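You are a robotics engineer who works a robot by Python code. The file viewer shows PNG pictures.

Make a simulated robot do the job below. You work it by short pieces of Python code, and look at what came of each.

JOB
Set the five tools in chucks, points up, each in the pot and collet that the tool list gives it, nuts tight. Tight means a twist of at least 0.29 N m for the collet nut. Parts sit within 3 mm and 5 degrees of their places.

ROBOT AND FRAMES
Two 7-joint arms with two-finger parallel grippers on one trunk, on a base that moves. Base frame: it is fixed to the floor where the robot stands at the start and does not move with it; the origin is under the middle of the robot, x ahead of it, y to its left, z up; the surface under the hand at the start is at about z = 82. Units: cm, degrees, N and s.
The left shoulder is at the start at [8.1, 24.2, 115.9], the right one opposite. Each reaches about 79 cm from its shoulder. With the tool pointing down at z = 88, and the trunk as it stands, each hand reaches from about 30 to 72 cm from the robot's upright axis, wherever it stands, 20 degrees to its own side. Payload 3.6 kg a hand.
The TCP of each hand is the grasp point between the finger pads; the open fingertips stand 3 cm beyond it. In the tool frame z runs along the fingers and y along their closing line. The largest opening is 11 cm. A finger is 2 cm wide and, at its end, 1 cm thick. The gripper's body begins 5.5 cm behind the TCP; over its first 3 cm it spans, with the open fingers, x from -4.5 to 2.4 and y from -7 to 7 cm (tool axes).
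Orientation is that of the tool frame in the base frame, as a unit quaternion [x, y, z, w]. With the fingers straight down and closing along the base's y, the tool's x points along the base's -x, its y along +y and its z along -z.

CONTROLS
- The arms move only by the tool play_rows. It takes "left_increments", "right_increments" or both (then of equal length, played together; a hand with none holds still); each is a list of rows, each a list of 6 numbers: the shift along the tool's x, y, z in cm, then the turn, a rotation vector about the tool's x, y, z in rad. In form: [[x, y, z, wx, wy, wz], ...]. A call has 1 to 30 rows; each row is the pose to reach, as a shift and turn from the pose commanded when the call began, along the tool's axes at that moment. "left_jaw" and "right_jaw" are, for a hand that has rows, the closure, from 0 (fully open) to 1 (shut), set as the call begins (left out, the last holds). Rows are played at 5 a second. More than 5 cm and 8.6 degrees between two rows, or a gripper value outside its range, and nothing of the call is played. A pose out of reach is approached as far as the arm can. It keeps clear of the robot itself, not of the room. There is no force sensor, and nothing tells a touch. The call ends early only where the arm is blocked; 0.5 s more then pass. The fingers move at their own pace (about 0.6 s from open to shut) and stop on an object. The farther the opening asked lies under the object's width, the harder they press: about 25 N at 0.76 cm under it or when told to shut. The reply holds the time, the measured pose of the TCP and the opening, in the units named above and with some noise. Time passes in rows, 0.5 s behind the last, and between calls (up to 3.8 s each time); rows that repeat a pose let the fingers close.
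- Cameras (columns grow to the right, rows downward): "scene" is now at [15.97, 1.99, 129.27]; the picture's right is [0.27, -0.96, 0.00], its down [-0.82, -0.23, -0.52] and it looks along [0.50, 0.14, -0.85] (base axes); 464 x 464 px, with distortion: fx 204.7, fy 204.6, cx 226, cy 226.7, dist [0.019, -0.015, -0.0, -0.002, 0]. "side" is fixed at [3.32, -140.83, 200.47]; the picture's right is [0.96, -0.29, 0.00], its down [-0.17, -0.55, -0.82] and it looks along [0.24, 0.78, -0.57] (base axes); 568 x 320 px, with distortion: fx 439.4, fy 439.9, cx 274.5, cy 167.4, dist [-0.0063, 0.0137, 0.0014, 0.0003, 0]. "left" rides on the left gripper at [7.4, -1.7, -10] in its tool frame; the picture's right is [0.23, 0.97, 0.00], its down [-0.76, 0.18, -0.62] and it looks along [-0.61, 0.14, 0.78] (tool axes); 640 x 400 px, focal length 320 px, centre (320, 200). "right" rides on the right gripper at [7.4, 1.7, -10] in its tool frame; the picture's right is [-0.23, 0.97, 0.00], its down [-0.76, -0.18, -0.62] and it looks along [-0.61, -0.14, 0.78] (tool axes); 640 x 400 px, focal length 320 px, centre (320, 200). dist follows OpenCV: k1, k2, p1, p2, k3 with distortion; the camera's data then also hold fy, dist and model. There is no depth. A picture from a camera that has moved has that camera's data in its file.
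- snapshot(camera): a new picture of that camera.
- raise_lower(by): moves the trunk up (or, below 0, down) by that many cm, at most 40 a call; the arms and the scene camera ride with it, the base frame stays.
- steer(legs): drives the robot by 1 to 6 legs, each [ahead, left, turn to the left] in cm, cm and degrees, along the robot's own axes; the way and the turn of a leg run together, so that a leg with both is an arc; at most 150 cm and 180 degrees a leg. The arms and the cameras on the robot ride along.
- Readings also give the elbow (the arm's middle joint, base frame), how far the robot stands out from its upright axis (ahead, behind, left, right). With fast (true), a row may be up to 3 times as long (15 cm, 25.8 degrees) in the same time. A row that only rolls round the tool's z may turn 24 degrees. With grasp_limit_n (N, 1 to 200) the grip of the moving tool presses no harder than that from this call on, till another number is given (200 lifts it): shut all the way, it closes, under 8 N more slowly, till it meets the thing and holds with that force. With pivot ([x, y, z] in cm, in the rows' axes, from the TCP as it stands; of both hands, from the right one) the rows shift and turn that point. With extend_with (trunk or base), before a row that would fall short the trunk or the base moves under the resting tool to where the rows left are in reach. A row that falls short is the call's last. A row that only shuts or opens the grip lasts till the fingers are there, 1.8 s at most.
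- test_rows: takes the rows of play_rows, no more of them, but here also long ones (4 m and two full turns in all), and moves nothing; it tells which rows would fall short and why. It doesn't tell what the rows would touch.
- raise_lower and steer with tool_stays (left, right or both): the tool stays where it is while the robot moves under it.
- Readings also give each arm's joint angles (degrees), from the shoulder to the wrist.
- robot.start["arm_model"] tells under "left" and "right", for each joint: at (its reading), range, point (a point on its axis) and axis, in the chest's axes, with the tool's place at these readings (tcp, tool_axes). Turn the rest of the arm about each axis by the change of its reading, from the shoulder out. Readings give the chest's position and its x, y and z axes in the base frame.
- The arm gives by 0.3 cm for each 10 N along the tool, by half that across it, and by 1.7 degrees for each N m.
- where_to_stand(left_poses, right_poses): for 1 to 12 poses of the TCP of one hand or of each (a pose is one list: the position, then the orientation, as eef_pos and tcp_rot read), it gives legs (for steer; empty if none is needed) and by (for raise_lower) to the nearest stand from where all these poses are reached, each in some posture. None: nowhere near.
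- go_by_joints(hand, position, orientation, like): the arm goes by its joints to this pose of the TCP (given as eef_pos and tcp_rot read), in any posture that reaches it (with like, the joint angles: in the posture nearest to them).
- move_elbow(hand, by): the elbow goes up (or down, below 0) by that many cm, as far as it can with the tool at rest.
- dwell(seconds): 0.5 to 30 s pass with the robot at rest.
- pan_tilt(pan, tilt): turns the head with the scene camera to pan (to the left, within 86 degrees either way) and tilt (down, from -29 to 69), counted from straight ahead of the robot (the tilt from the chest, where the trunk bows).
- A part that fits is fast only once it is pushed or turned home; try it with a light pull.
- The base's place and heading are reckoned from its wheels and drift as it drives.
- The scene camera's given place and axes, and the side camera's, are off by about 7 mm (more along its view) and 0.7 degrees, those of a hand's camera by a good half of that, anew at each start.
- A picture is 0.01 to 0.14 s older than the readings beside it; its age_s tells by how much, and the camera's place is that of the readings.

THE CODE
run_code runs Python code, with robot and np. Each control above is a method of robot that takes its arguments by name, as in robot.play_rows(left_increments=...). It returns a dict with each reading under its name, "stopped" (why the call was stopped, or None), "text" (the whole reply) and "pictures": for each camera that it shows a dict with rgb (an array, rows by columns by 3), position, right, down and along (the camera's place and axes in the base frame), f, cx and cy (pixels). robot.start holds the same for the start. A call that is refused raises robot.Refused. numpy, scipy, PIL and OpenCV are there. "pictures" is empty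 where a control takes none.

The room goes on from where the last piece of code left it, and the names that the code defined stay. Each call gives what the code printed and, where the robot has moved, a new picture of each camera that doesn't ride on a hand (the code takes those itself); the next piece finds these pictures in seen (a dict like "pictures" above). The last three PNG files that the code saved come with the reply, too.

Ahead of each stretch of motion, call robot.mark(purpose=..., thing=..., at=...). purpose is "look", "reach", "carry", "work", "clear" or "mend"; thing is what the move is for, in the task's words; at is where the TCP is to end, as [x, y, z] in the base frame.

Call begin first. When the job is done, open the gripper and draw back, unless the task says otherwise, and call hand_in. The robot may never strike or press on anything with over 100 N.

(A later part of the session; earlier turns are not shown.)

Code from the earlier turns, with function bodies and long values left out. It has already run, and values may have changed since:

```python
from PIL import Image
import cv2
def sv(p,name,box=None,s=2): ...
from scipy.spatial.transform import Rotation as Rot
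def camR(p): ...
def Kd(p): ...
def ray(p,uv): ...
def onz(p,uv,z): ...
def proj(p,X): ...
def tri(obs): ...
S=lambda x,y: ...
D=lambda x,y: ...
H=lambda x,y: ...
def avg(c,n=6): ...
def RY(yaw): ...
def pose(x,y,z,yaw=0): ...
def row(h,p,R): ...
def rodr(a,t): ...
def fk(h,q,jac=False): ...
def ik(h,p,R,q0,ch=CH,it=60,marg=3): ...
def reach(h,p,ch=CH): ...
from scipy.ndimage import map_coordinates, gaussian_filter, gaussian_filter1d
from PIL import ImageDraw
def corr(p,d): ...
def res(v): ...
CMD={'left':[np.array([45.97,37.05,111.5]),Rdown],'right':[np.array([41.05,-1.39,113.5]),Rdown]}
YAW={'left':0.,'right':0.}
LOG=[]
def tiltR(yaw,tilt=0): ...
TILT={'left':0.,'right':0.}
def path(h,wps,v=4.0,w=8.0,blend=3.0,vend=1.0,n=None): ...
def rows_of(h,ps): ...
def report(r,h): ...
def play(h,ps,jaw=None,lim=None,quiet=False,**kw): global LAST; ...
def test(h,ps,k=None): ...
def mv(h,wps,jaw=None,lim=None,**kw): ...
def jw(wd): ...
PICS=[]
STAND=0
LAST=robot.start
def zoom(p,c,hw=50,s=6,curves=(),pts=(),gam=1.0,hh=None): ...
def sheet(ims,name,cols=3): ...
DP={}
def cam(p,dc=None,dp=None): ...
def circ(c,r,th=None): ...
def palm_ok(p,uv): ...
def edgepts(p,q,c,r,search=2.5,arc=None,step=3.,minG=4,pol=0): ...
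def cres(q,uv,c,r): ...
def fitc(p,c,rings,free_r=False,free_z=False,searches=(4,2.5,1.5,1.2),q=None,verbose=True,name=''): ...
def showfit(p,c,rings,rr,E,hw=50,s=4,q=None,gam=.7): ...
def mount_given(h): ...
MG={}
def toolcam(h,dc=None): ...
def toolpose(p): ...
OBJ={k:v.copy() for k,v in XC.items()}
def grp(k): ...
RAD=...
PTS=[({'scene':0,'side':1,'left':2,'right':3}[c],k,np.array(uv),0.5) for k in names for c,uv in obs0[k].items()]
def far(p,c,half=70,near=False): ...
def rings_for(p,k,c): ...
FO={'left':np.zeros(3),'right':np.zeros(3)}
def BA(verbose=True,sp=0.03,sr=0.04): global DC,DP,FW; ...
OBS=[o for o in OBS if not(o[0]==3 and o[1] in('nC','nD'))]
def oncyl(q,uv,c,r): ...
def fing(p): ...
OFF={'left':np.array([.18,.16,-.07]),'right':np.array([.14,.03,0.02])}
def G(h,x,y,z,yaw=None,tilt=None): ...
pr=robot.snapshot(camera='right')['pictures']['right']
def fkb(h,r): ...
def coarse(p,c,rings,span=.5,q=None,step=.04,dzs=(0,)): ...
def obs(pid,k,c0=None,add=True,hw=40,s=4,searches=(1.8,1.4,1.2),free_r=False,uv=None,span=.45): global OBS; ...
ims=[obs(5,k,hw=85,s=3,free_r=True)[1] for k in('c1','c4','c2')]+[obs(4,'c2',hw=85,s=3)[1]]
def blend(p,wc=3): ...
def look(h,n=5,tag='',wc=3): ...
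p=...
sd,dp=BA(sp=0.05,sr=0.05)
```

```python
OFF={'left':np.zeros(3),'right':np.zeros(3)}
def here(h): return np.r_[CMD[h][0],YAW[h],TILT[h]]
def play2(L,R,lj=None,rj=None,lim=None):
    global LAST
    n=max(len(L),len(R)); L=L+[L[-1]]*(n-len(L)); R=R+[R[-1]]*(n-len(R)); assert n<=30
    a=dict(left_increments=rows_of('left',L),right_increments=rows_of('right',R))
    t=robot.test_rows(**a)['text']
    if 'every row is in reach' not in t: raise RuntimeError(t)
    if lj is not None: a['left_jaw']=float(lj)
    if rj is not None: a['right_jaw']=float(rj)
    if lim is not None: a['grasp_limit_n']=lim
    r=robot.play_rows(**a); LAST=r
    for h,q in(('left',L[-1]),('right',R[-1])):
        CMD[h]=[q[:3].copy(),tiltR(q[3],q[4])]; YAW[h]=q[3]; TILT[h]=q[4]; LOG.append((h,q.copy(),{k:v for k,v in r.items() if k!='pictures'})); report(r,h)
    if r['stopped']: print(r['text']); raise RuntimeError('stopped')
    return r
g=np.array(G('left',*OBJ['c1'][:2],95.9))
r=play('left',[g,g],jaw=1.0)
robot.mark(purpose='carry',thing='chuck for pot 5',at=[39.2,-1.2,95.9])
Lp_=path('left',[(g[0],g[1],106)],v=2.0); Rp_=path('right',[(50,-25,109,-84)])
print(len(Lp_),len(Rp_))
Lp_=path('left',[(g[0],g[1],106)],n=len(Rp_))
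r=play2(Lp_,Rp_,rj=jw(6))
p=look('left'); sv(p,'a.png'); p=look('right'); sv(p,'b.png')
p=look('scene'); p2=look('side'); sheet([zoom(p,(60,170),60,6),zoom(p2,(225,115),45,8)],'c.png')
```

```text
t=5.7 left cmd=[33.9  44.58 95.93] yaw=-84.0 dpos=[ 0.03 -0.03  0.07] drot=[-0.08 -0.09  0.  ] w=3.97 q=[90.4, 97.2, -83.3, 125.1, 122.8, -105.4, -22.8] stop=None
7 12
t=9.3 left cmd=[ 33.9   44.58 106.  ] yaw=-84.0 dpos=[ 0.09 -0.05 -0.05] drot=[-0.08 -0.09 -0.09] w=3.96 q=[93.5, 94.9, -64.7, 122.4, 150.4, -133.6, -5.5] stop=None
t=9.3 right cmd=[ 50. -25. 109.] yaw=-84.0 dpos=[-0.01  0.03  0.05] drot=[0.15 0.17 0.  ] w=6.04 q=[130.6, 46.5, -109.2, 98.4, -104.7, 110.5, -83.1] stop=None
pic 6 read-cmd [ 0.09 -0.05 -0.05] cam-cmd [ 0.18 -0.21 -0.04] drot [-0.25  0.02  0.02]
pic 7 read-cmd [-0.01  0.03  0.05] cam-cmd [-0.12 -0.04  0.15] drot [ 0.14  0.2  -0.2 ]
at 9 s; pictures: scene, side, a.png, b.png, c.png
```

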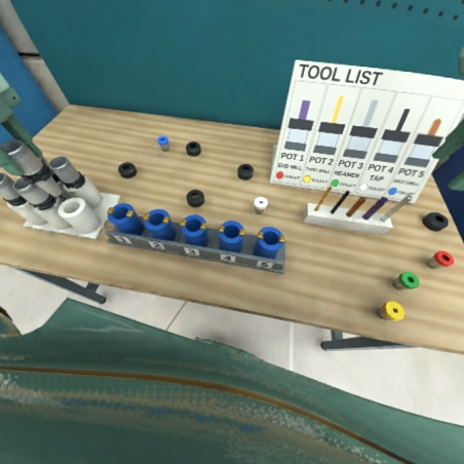

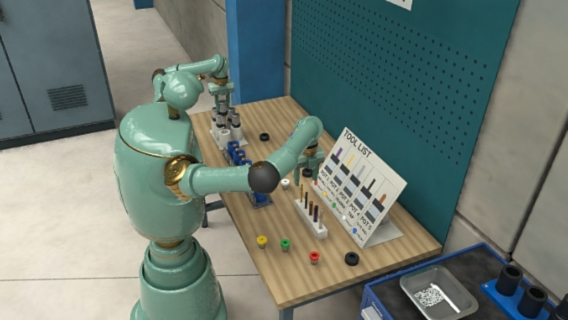

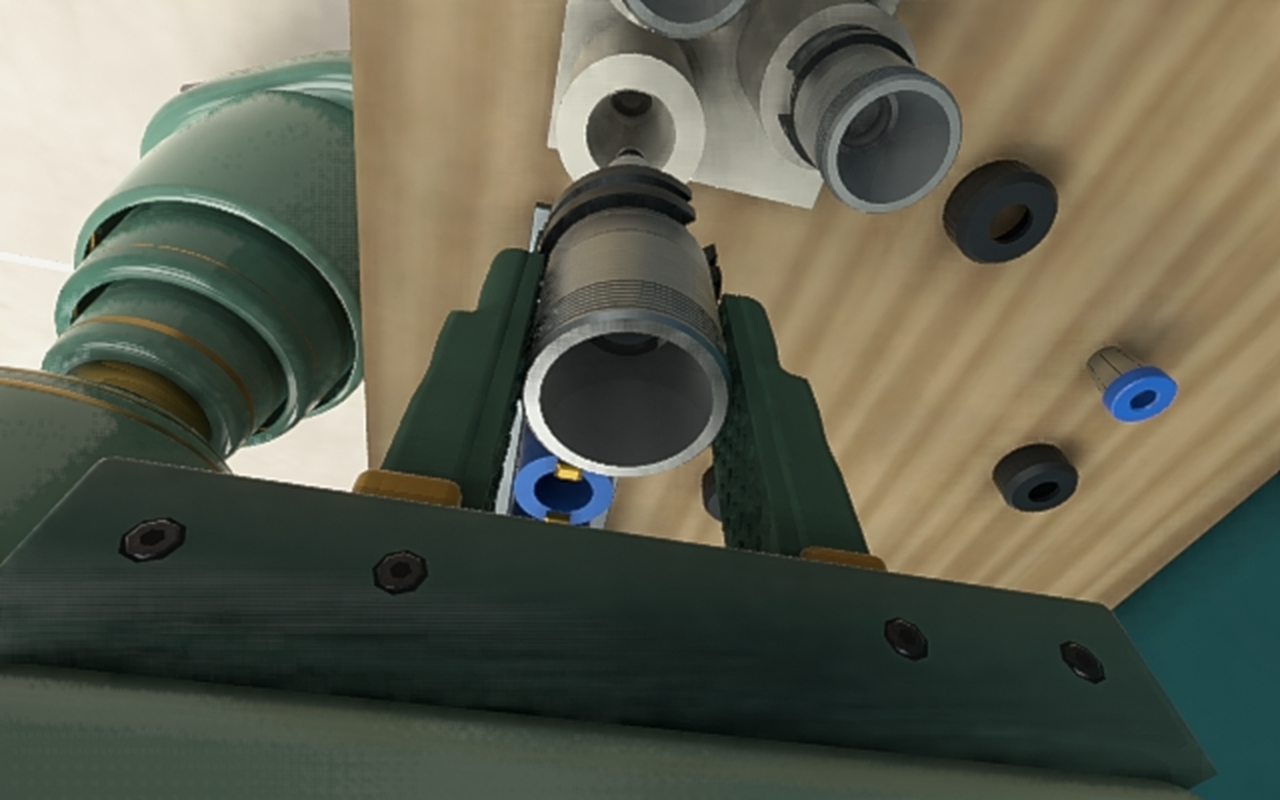

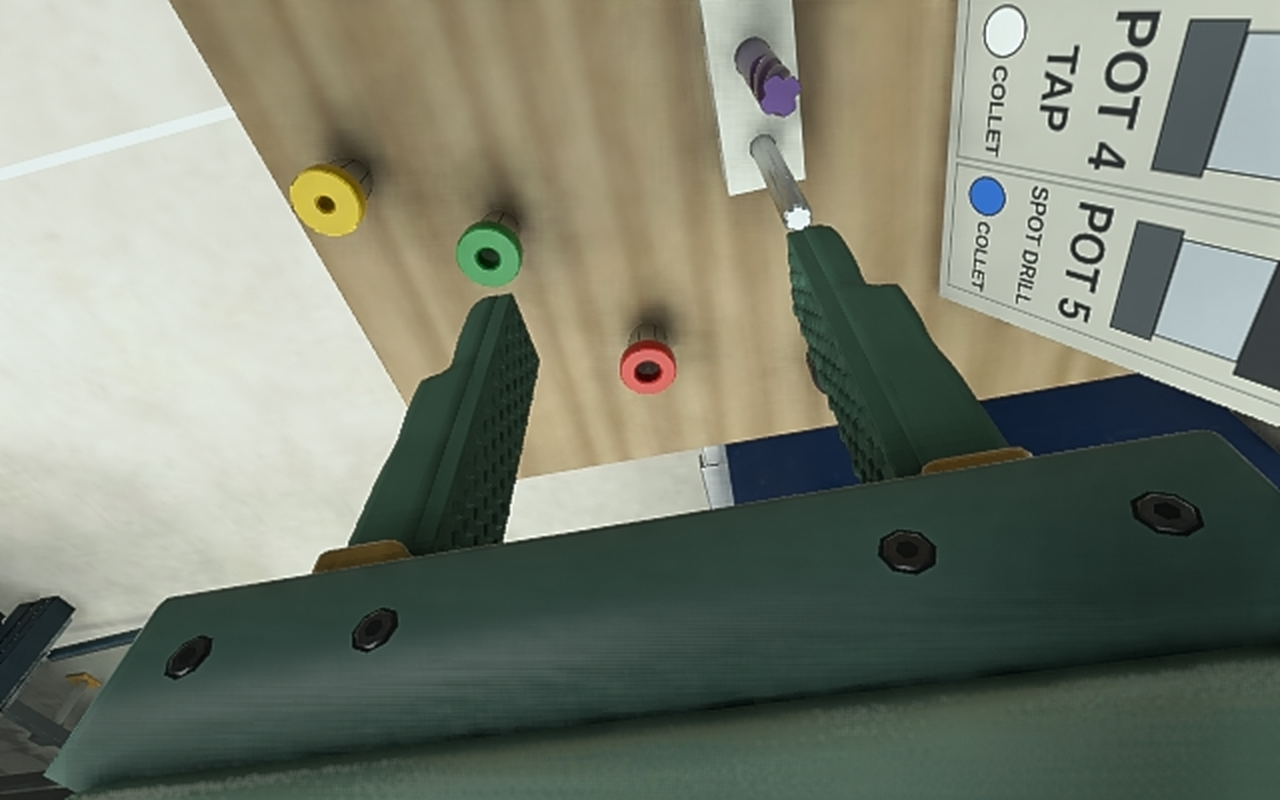

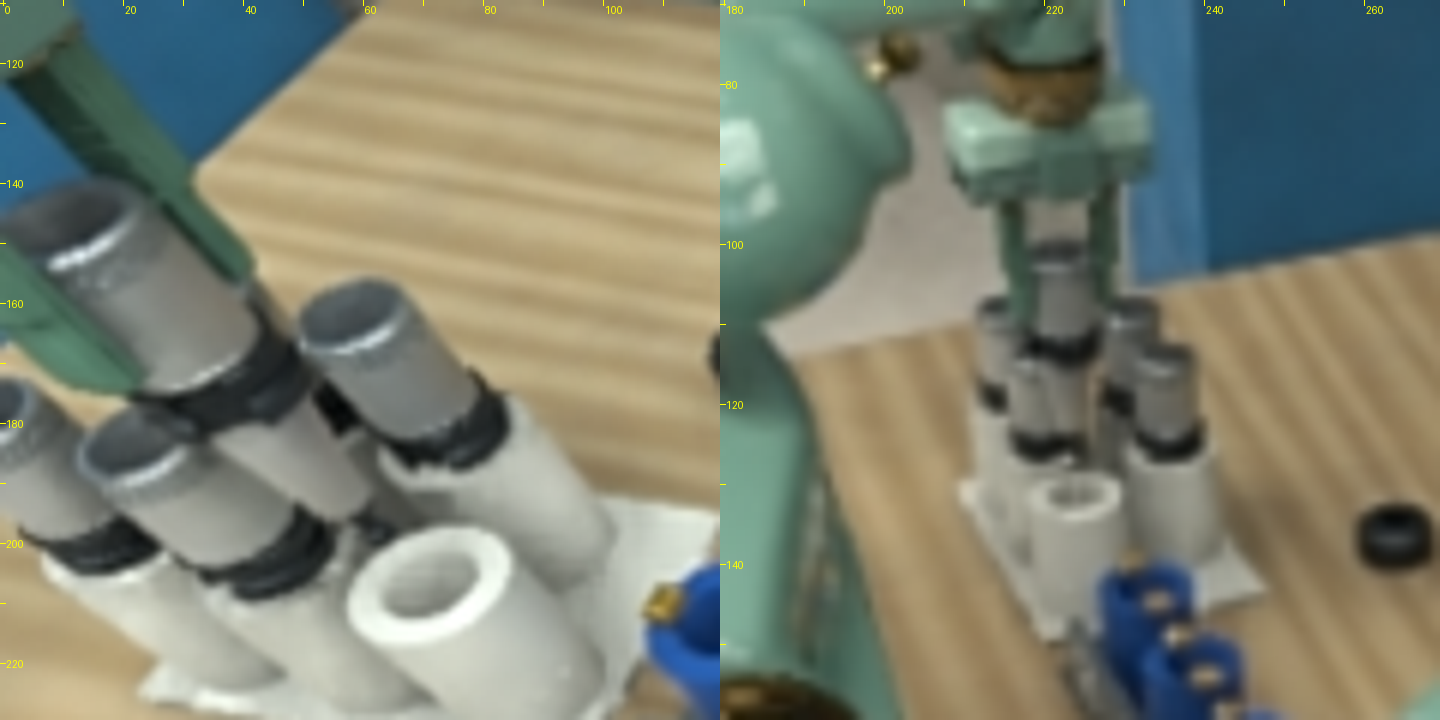

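```python
def fcam(h):
    q=toolcam(h); q['position']=q['position']-FO[h]; return q
def held_chuck(p,z0=-.75):
    q=fcam(p['cam']); rg=[(RAD['co'],0,None),(RAD['ci'],0,None)]
    c=coarse(p,[0,0,z0],rg,.4,q=q,dzs=(-.2,0,.2)); c,rr,E=fitc(p,c,rg,free_z=True,q=q,searches=(2,1.5,1.2),name='held top')
    return c,q,rg,rr,E
def unwrap(p,q,c,r,z0,z1,a0=-110,a1=110,s=6,zs=120,gam=.6):
    """picture of the cylinder (c,r) unrolled; columns: angle"""
    A=np.radians(np.arange(a0,a1,1/s)); Z=np.arange(z0,z1,np.sign(z1-z0)/zs); AA,ZZ=np.meshgrid(A,Z)
    U=proj(q,np.c_[c[0]+r*np.cos(AA).ravel(),c[1]+r*np.sin(AA).ravel(),ZZ.ravel()]).reshape(*AA.shape,2).astype(np.float32)
    im=Image.fromarray((255*(cv2.remap(p['rgb'],U[...,0],U[...,1],cv2.INTER_CUBIC)/255.)**gam).astype(np.uint8)); d=ImageDraw.Draw(im)
    for a in range(int(np.ceil(a0/5))*5,int(a1),5): d.line(((a-a0)*s,0,(a-a0)*s,10 if a%10==0 else 5),fill=(255,255,0)); d.text(((a-a0)*s+2,8),str(a),fill=(255,255,0)) if a%10==0 else None
    for z in np.arange(np.ceil(min(z0,z1)*2)/2,max(z0,z1),.5): y=abs(z-z0)*zs; d.line((0,y,8,y),fill=(255,255,0)); d.text((10,y-5),f'{z:.1f}',fill=(255,255,0))
    return im
def polar(p,q,c,r0,r1,a0=-180,a1=180,s=4,rs=150,gam=.6):
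    A=np.radians(np.arange(a0,a1,1/s)); Rr=np.arange(r0,r1,1/rs); AA,RR=np.meshgrid(A,Rr)
    U=proj(q,np.c_[c[0]+(RR*np.cos(AA)).ravel(),c[1]+(RR*np.sin(AA)).ravel(),np.full(AA.size,c[2])]).reshape(*AA.shape,2).astype(np.float32)
    im=Image.fromarray((255*(cv2.remap(p['rgb'],U[...,0],U[...,1],cv2.INTER_CUBIC)/255.)**gam).astype(np.uint8)); d=ImageDraw.Draw(im)
    for a in range(int(np.ceil(a0/5))*5,int(a1),5): d.line(((a-a0)*s,0,(a-a0)*s,10 if a%10==0 else 5),fill=(255,255,0)); d.text(((a-a0)*s+2,8),str(a),fill=(255,255,0)) if a%10==0 else None
    for z in np.arange(np.ceil(r0*5)/5,r1,.2): y=(z-r0)*rs; d.line((0,y,8,y),fill=(255,255,0)); d.text((10,y-5),f'{z:.1f}',fill=(255,255,0))
    return im
ims=[]
for pid,k in [(6,'c4'),(6,'c2'),(6,'nA'),(6,'nB'),(6,'blue'),(6,'p2'),(7,'yellow'),(7,'green'),(7,'red')]: ims.append(obs(pid,k,hw=40,s=3)[1])
OBS=[o for o in OBS if not(o[0]==6 and o[1]=='p2' and o[2]=='po')]
PTS+= [(7,'mill',np.array(H(781,95)),.5),(7,'reamer',np.array(H(797,217)),.5)]
sd,dp=BA(sp=0.05,sr=0.08)
p=PICS[6]; c,q,rg,rr,E=held_chuck(p)
ims.append(showfit(p,c,rg,rr,E,60,2,q=q)); sheet(ims,'a.png',5)
sheet([unwrap(p,q,c,2.3,c[2]+7,c[2]+4),polar(p,q,c+[0,0,4.65],1.6,2.9,-110,110,6)],'b.png',1)
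zoom(p,(315,120),60,10,[proj(q,circ(c+[0,0,4.65],2.3)),proj(q,circ(c+[0,0,4.65],2.0))],gam=.6,hh=50).save('c.png')
```

```text
c4 pic 6 c [40.688, 48.657, 96.669] r [1.895, 1.621] n [111, 120] med 0.14
c2 pic 6 c [33.221, 51.193, 96.669] r [1.895, 1.621] n [20, 24] med 0.11
nA pic 6 c [54.418, 45.343, 84.275] r [1.065] n [111] med 0.15
nB pic 6 c [70.246, 29.468, 84.275] r [1.065] n [120] med 0.08
blue pic 6 c [68.255, 39.147, 85.868] r [1.774, 0.699] n [54, 120] med 0.1
p2 pic 6 c [36.538, 24.485, 90.109] r [2.894, 1.727] n [61, 88] med 0.19
yellow pic 7 c [32.372, -28.231, 85.868] r [1.774, 0.5] n [37, 100] med 0.17
green pic 7 c [40.08, -32.408, 85.868] r [1.774, 0.684] n [54, 118] med 0.15
red pic 7 c [47.974, -41.339, 85.868] r [1.774, 0.877] n [54, 120] med 0.15
cost 653.1 n 2797 fing rms 0.21
left dc [ 0.25 -0.1   0.05 -0.09  0.28  0.09] +- [0.05 0.08 0.09 0.06 0.07 0.06] fo [0.03 0.01 0.03] +- [0.06 0.05 0.09] cam in finger frame [ 7.47 -1.48 -9.93]
right dc [-0.2   0.27  0.29  0.23  0.    0.45] +- [0.07 0.09 0.1  0.12 0.11 0.06] fo [-0.07  0.11 -0.06] +- [0.07 0.06 0.09] cam in finger frame [ 7.14  1.31 -9.88]
fw [0.95 3.   0.05] {'ci': 1.618, 'co': 1.891, 'k_blue': 0.697, 'k_green': 0.685, 'k_red': 0.867, 'k_white': 0.545, 'k_yellow': 0.496, 'ko': 1.767, 'nh': 1.062, 'pi': 1.723, 'po': 2.891}
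{'block': (np.float64(85.33), np.float64(0.15)), 'cardBL': (np.float64(82.12), np.float64(0.28)), 'chuckrack': (np.float64(96.68), np.float64(0.11)), 'collet': (np.float64(85.92), np.float64(0.12)), 'drill': (np.float64(94.53), np.float64(0.2)), 'mill': (np.float64(92.92), np.float64(0.18)), 'nut': (np.float64(84.32), np.float64(0.12)), 'plate': (np.float64(82.91), np.float64(0.28)), 'pot': (np.float64(90.11), np.float64(0.13)), 'reamer': (np.float64(94.51), np.float64(0.15)), 'spot': (np.float64(91.97), np.float64(0.2)), 'tap': (np.float64(93.36), np.float64(0.19))}
dp max [0.02 0.05 0.07 0.05 0.08 0.04]
held top pic 6 c [0.088, 0.013, -0.615] r [1.891, 1.618] n [117, 120] med 0.14
at 9 s; pictures: a.png, b.png, c.png
```

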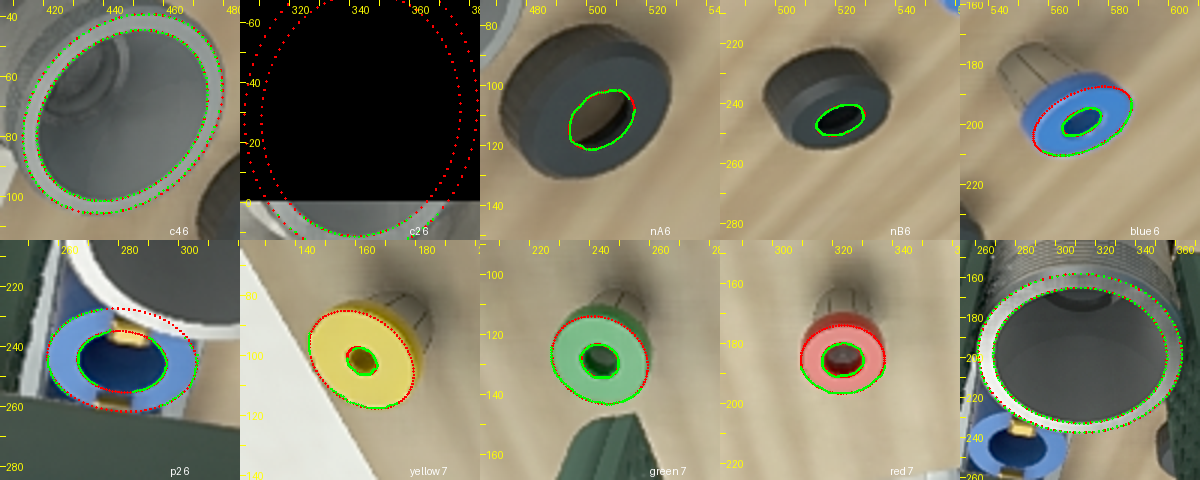

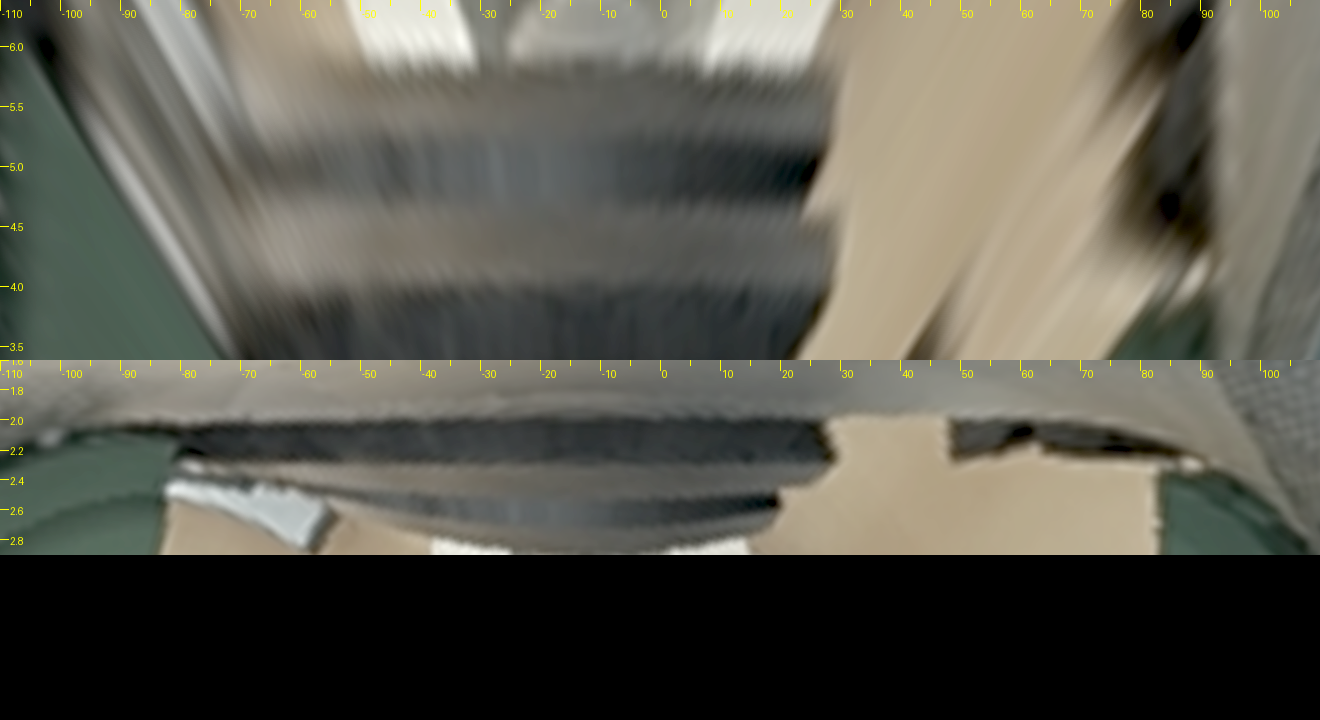

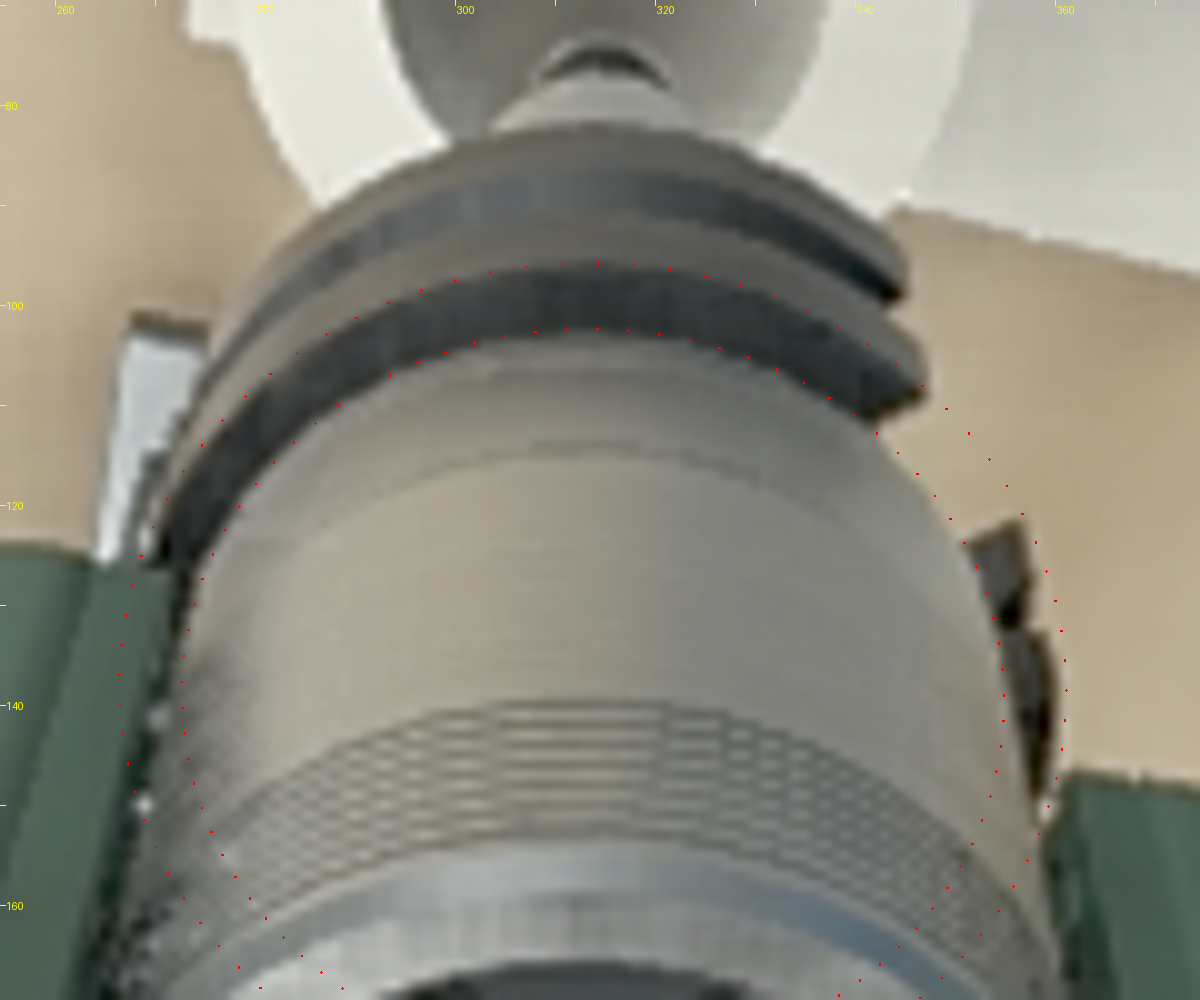

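```python
p=PICS[5]; q=cam(p); c=OBJ['c4']
a=unwrap(p,q,c,2.3,c[2]-7,c[2]-4,100,260,8); b=polar(p,q,c-[0,0,4.7],1.6,2.9,100,260,8)
p4=PICS[6]; a2=unwrap(p4,cam(p4),c,2.3,c[2]-7,c[2]-4,100,260,8)
sheet([a,a2,b],'a.png',1)
p=PICS[3]; q=cam(p); c=OBJ['p5']; a=polar(p,q,c+[0,0,.6],1.3,3.3,0,360,4)
p=PICS[4]; q=cam(p); c=OBJ['p1']; b=polar(p,q,c+[0,0,.6],1.3,3.3,0,360,4); b0=polar(p,q,c,1.3,3.3,0,360,4)
sheet([a,b,b0],'b.png',1)
d=OBJ['p1']-OBJ['p5']; print(np.degrees(np.arctan2(d[1],d[0])),np.linalg.norm(d)/4)
```

```text
95.94232894417836 8.59227463770833
at 9 s; pictures: a.png, b.png
```

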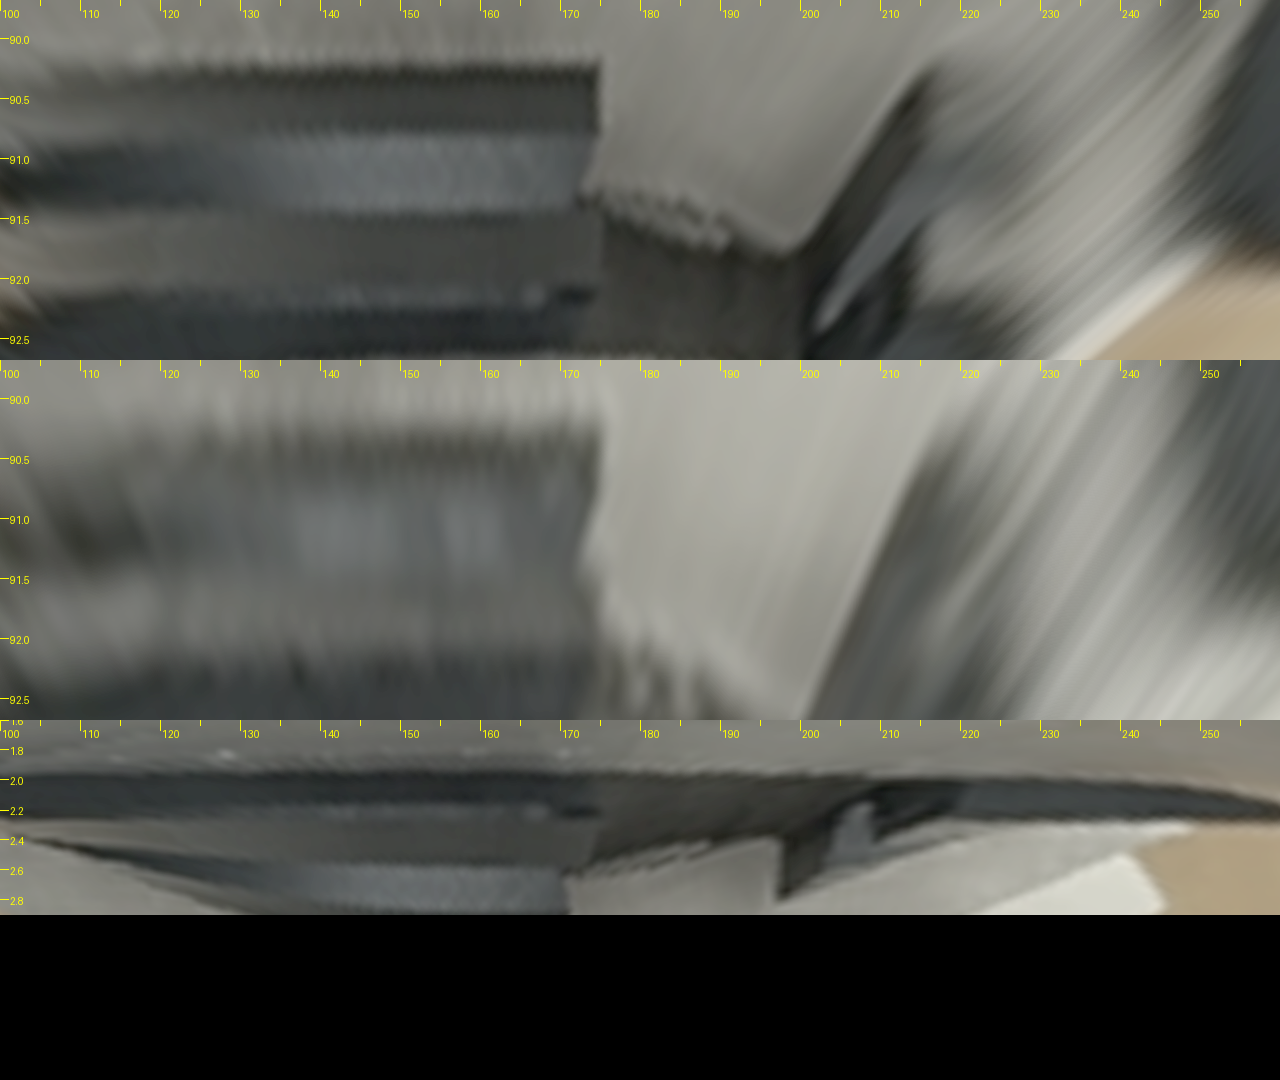

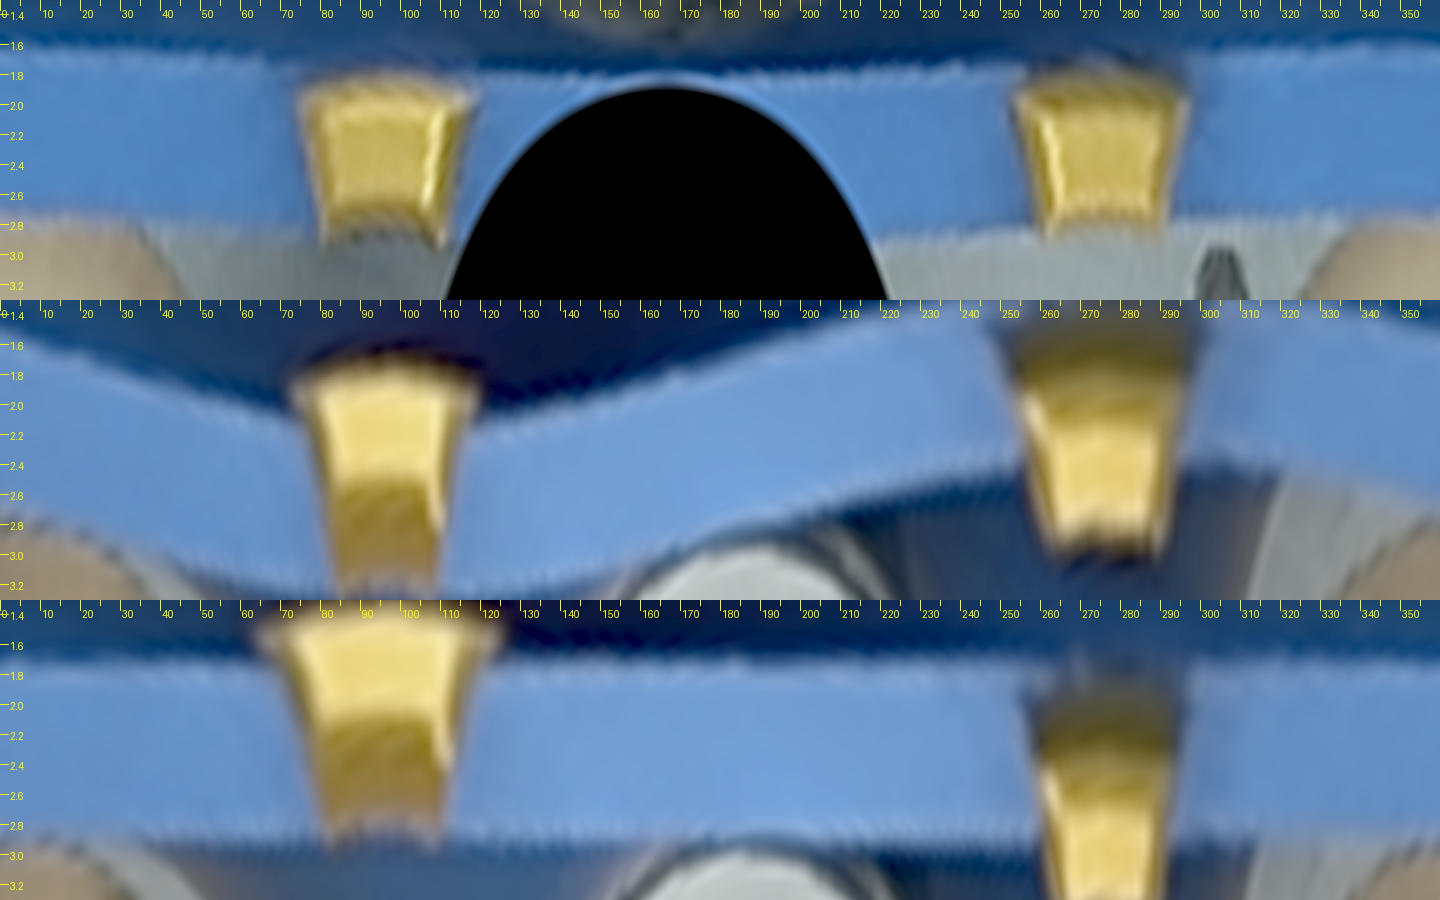

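```python
for i in (3,4): OBJ[f'p{i}']=OBJ['p1']+(OBJ['p5']-OBJ['p1'])*(i-1)/4
def GO(h,c_tool,X,yaw,tilt=0):
    """command pose that puts the held point c_tool (finger frame) at X"""
    R=tiltR(yaw,tilt); return tuple(np.array(X,float)-R.apply(np.array(c_tool)+FO[h])-OFF[h])+(yaw,tilt)
hc=np.array([.12,-.02,-.62]); yw=-33.7
t=GO('left',hc,[*OBJ['p5'][:2],105.1],yw); print(t)
r=mv('left',[(37.5,18,106,-55),t],blend=8)
p=look('left'); sv(p,'a.png')
```

```text
(np.float64(39.37804724378996), np.float64(-1.252742764367786), np.float64(104.51322374936369), -33.7, 0)
t=12.9 left cmd=[ 39.38  -1.25 104.51] yaw=-33.7 dpos=[ 0.11  0.23 -0.14] drot=[0.14 0.08 0.09] w=3.96 q=[111.0, 11.7, -87.3, 105.6, 138.6, -112.5, 97.4] stop=None
pic 10 read-cmd [ 0.11  0.23 -0.14] cam-cmd [ 0.05 -0.09 -0.1 ] drot [ 0.1  -0.16  0.06]
at 13 s; pictures: scene, side, a.png
```

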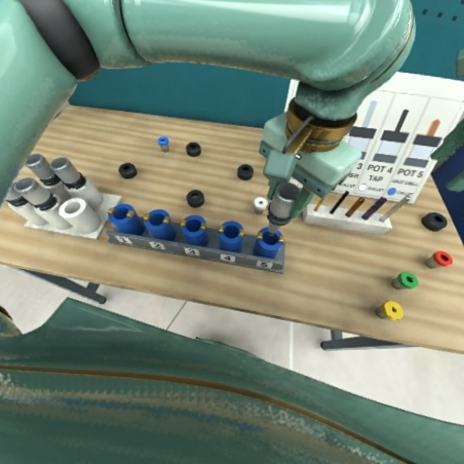

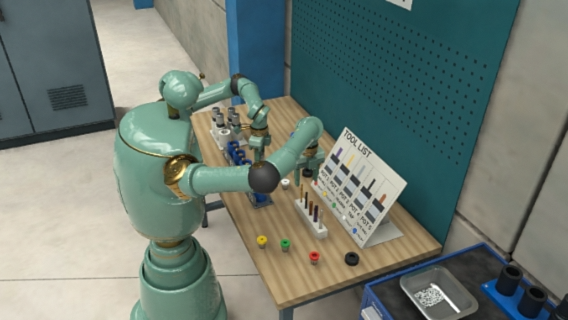

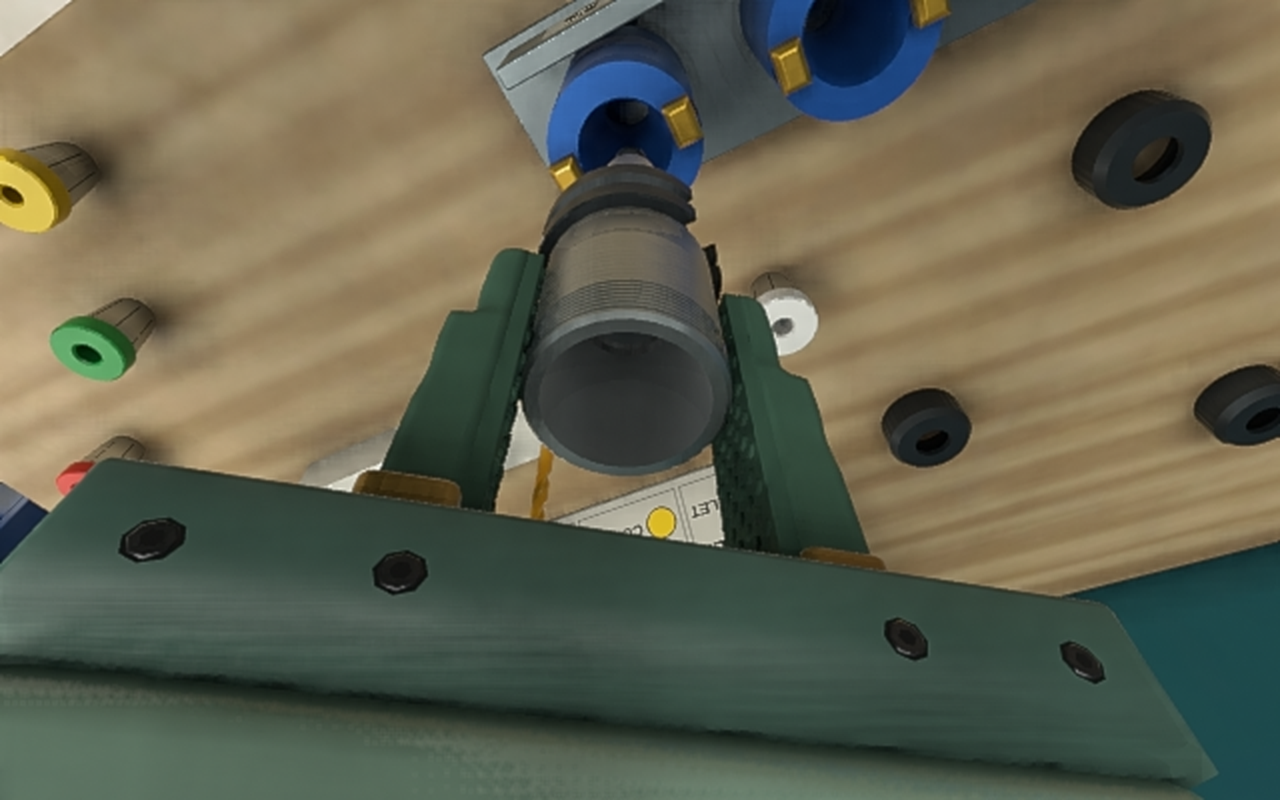

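```python
ARC={}
_rf=rings_for
def rings_for(p,k,c):
    nm,rg=_rf(p,k,c)
    if (p['id'],k) in ARC: rg=[(g[0],g[1],a) for g,a in zip(rg,ARC[p['id'],k])]
    return nm,rg
ARC[10,'p5']=[[(40,72),(120,252)],[(120,252)]]
ims=[obs(10,k,hw=55,s=3)[1] for k in ['p5','p4','nC','nD','green','yellow']]
sheet(ims,'a.png',3)
sd,dp=BA(sp=0.05,sr=0.08); print(dp[10])
for k in ['p1','p2','p4','p5']: print(k,OBJ[k],sd[k])
t,R=fing(PICS[10]); print(t+R@hc)
```

```text
p5 pic 10 c [39.171, -1.287, 90.115] r [2.891, 1.723] n [53, 44] med 0.11
p4 pic 10 c [38.301, 7.242, 90.115] r [2.891, 1.723] n [48, 50] med 0.2
nC pic 10 c [50.047, 20.96, 84.318] r [1.062] n [105] med 0.26
nD pic 10 c [64.762, 9.732, 84.318] r [1.062] n [103] med 0.11
green pic 10 c [40.244, -32.596, 85.922] r [1.767, 0.685] n [44, 94] med 0.28
yellow pic 10 c [32.546, -28.417, 85.922] r [1.767, 0.496] n [15, 40] med 0.37
cost 791.0 n 3103 fing rms 0.23
left dc [ 0.27 -0.08  0.05 -0.06  0.26  0.11] +- [0.04 0.07 0.09 0.05 0.05 0.05] fo [0.03 0.03 0.02] +- [0.05 0.04 0.09] cam in finger frame [ 7.46 -1.47 -9.94]
right dc [-0.25  0.21  0.27  0.15  0.06  0.43] +- [0.06 0.08 0.09 0.1  0.1  0.06] fo [-0.02  0.09 -0.04] +- [0.06 0.05 0.09] cam in finger frame [ 7.16  1.3  -9.87]
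fw [0.95 3.   0.05] {'ci': 1.618, 'co': 1.891, 'k_blue': 0.697, 'k_green': 0.683, 'k_red': 0.868, 'k_white': 0.546, 'k_yellow': 0.494, 'ko': 1.761, 'nh': 1.064, 'pi': 1.73, 'po': 2.891}
{'block': (np.float64(85.34), np.float64(0.15)), 'cardBL': (np.float64(82.11), np.float64(0.28)), 'chuckrack': (np.float64(96.68), np.float64(0.11)), 'collet': (np.float64(85.94), np.float64(0.11)), 'drill': (np.float64(94.54), np.float64(0.2)), 'mill': (np.float64(92.93), np.float64(0.18)), 'nut': (np.float64(84.32), np.float64(0.11)), 'plate': (np.float64(82.9), np.float64(0.28)), 'pot': (np.float64(90.07), np.float64(0.12)), 'reamer': (np.float64(94.52), np.float64(0.15)), 'spot': (np.float64(91.98), np.float64(0.2)), 'tap': (np.float64(93.37), np.float64(0.19))}
dp max [0.02 0.05 0.08 0.06 0.09 0.06]
[ 0.02  0.05  0.04  0.05  0.04 -0.06]
p1 [35.71 32.97 90.07] [0.04 0.07]
p2 [36.57 24.43 90.07] [0.05 0.09]
p4 [38.35  7.35 90.07] [0.04 0.04]
p5 [39.2  -1.21 90.07] [0.05 0.05]
[ 39.31  -1.09 105.1 ]
at 13 s; pictures: a.png
```

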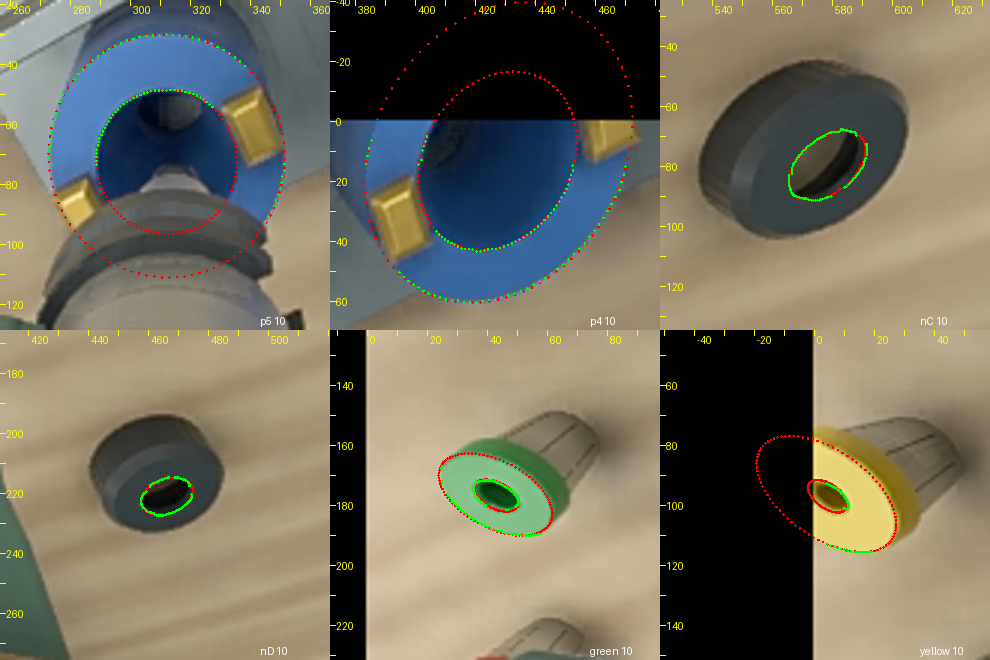

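```python
c=CMD['left'][0]; x,y=c[0]-.11,c[1]-.12
r=mv('left',[(x,y,103),(x,y,97.2)],v=2,blend=1)
p=look('left'); zoom(p,(320,130),90,7,gam=.6,hh=70).save('a.png')
c,q,rg,rr,E=held_chuck(p)
```

```text
t=14.4 left cmd=[39.27 -1.37 97.2 ] yaw=-33.7 dpos=[0.07 0.1  0.06] drot=[0.14 0.08 0.09] w=3.96 q=[100.4, 11.7, -90.1, 107.4, 125.8, -109.5, 97.3] stop=None
pic 11 read-cmd [0.07 0.1  0.06] cam-cmd [0.08 0.01 0.07] drot [ 0.15 -0.05  0.13]
held top pic 11 c [0.074, 0.014, -0.603] r [1.891, 1.618] n [108, 112] med 0.17
at 14 s; pictures: scene, side, a.png
```

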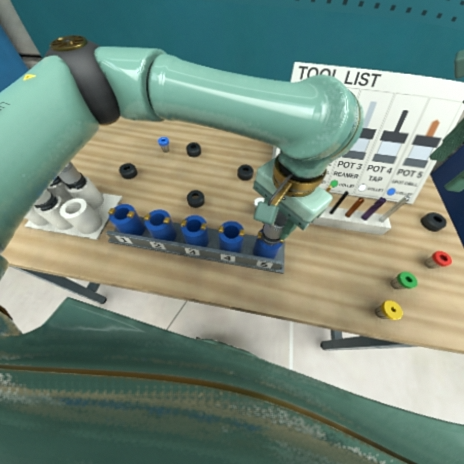

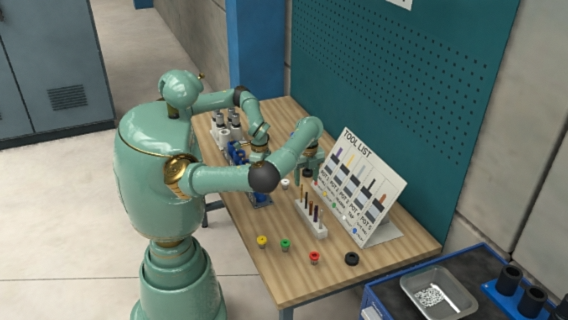

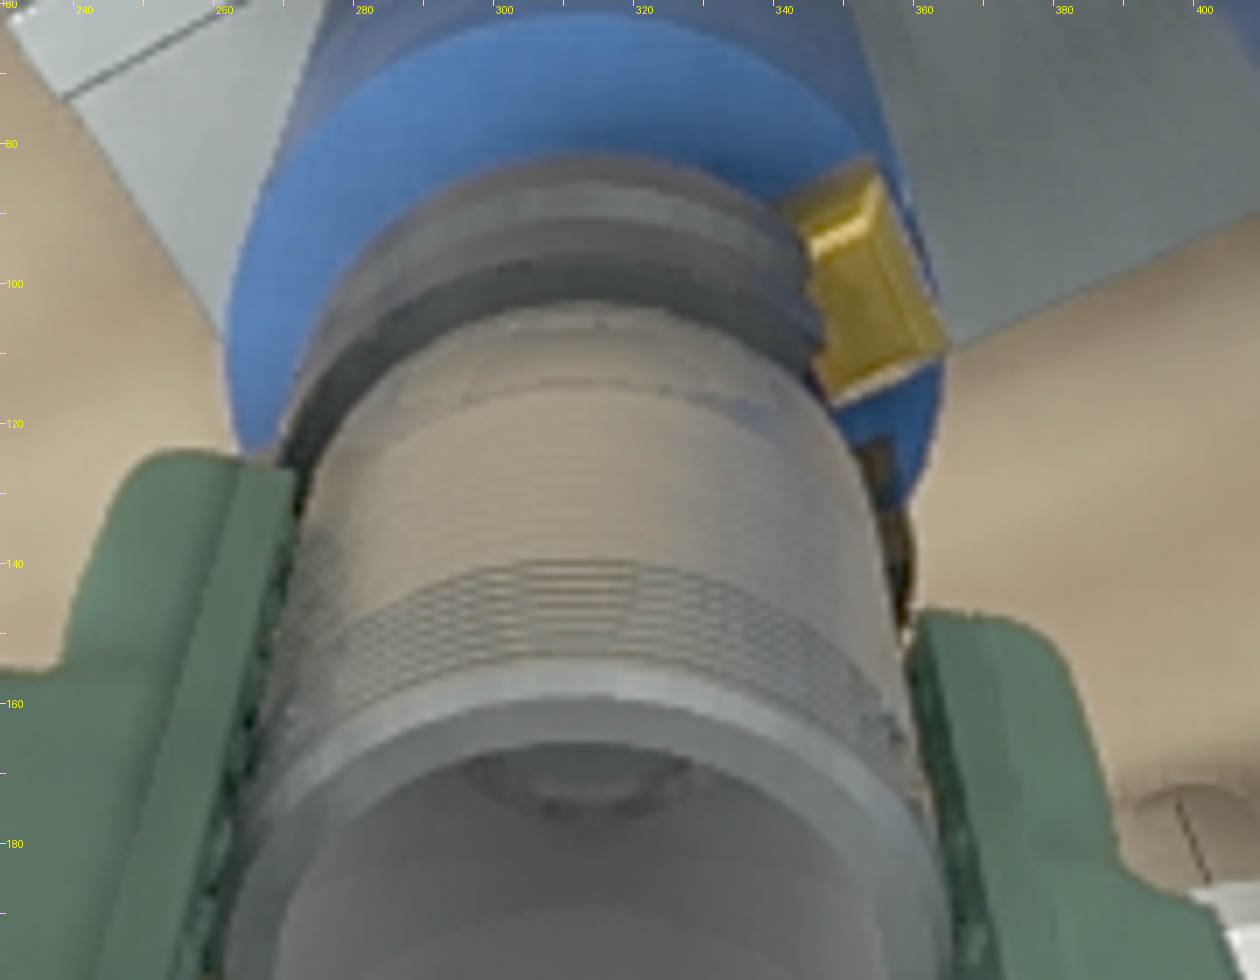

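```python
robot.mark(purpose='work',thing='chuck in pot 5',at=[x,y,95.6])
r=play('left',[np.array([x,y,z,yw,0]) for z in (96.7,96.2,95.8,95.5)])
p=look('left',wc=0); zoom(p,(320,130),90,7,gam=.6,hh=70).save('a.png')
c,q,rg,rr,E=held_chuck(p)
def pot_in_hand(p,z0,arc=((-75,15),)):
    q=fcam(p['cam']); rg=[(RAD['po'],0,list(arc))]
    c=coarse(p,[0,0,z0],rg,.6,q=q); return fitc(p,c,rg,q=q,searches=(2,1.5,1.2),name='pot in hand')[0]
for i,z in ((11,7.15),(12,6.0)):
    print(pot_in_hand(PICS[i],z,((-85,20),)))
```

```text
t=15.4 left cmd=[39.27 -1.37 95.5 ] yaw=-33.7 dpos=[0.11 0.   0.55] drot=[ 0.04 -0.25 -0.13] w=3.96 q=[98.8, 11.6, -90.8, 107.3, 123.5, -108.6, 96.8] stop=None
pic 12 read-cmd [0.11 0.   0.55] cam-cmd [ 0.19 -0.08  0.49] drot [-0.14 -0.2   0.07]
held top pic 12 c [0.082, 0.014, -0.615] r [1.891, 1.618] n [110, 111] med 0.15
pot in hand pic 11 c [0.09, -0.061, 7.15] r [2.891] n [32] med 0.06
[ 0.09 -0.06  7.15]
pot in hand pic 12 c [0.112, 0.043, 6.0] r [2.891] n [33] med 0.08
[0.11 0.04 6.  ]
at 15 s; pictures: scene, side, a.png
```

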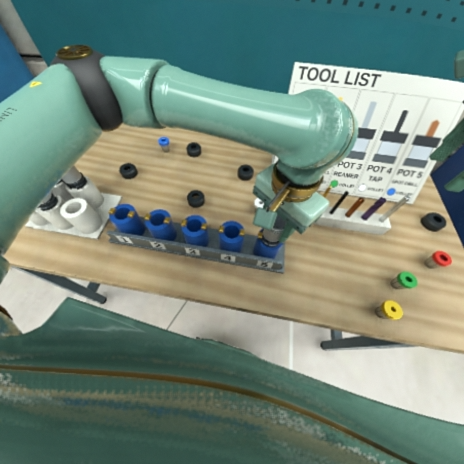

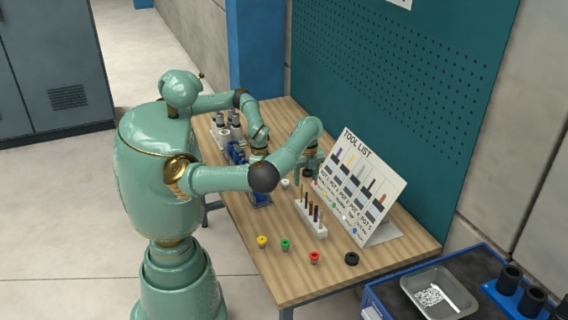

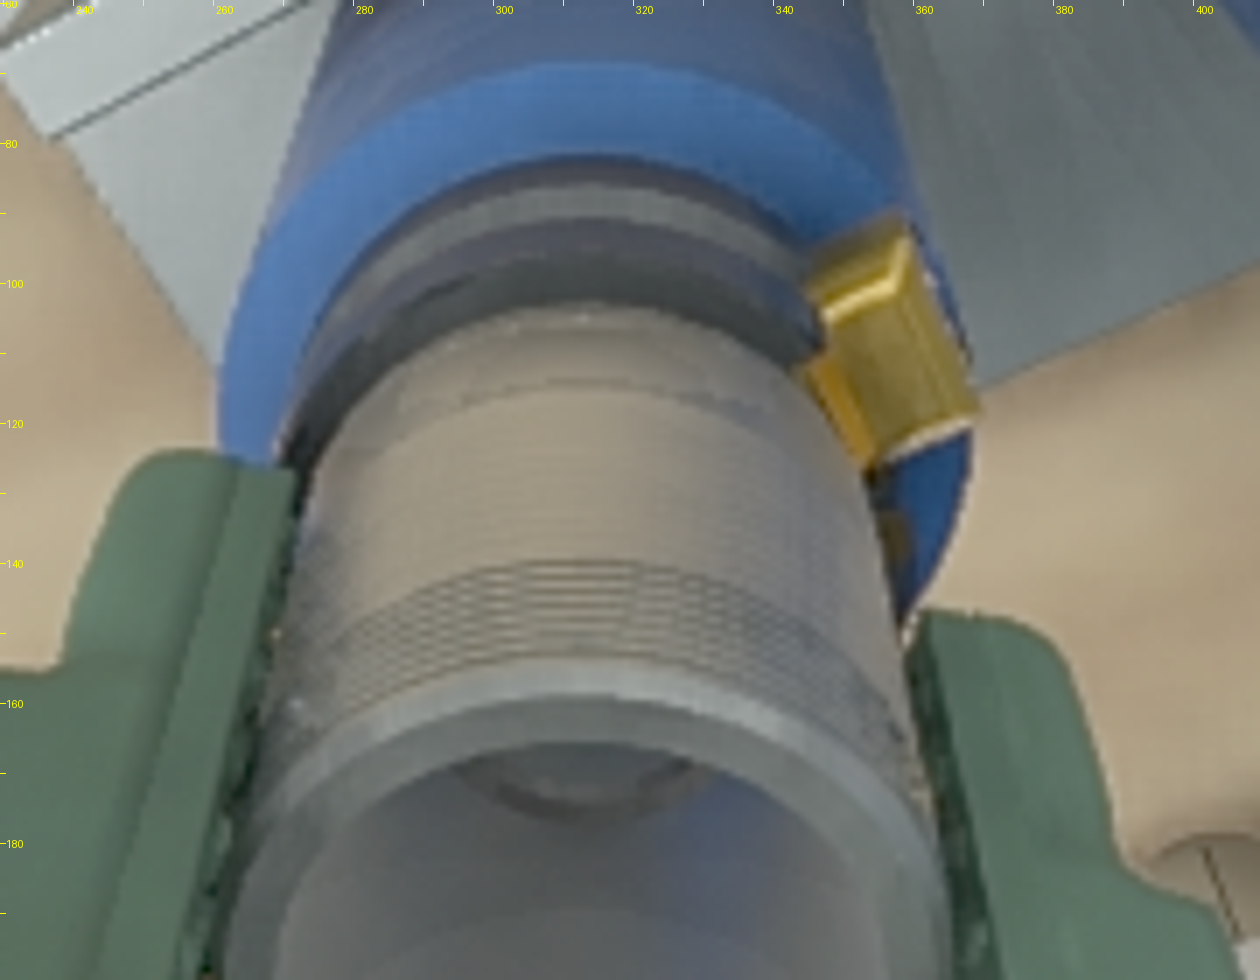

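```python
r=play('left',[np.array([x,y,z,yw,0]) for z in (96.0,96.4)])
p=look('left',wc=0); c,q,rg,rr,E=held_chuck(p)
print(pot_in_hand(p,6.0,((-85,20),)))
```

```text
t=16.2 left cmd=[39.27 -1.37 96.4 ] yaw=-33.7 dpos=[-0.01 -0.01  0.03] drot=[ 0.22 -0.07  0.09] w=3.96 q=[99.6, 11.5, -90.8, 107.1, 124.5, -108.7, 96.9] stop=None
pic 13 read-cmd [-0.01 -0.01  0.03] cam-cmd [ 0.2  -0.05  0.01] drot [ 0.19 -0.09  0.09]
held top pic 13 c [0.082, 0.014, -0.613] r [1.891, 1.618] n [113, 108] med 0.15
pot in hand pic 13 c [0.256, 0.019, 6.0] r [2.891] n [31] med 0.08
[0.26 0.02 6.  ]
at 16 s; pictures: scene, side
```

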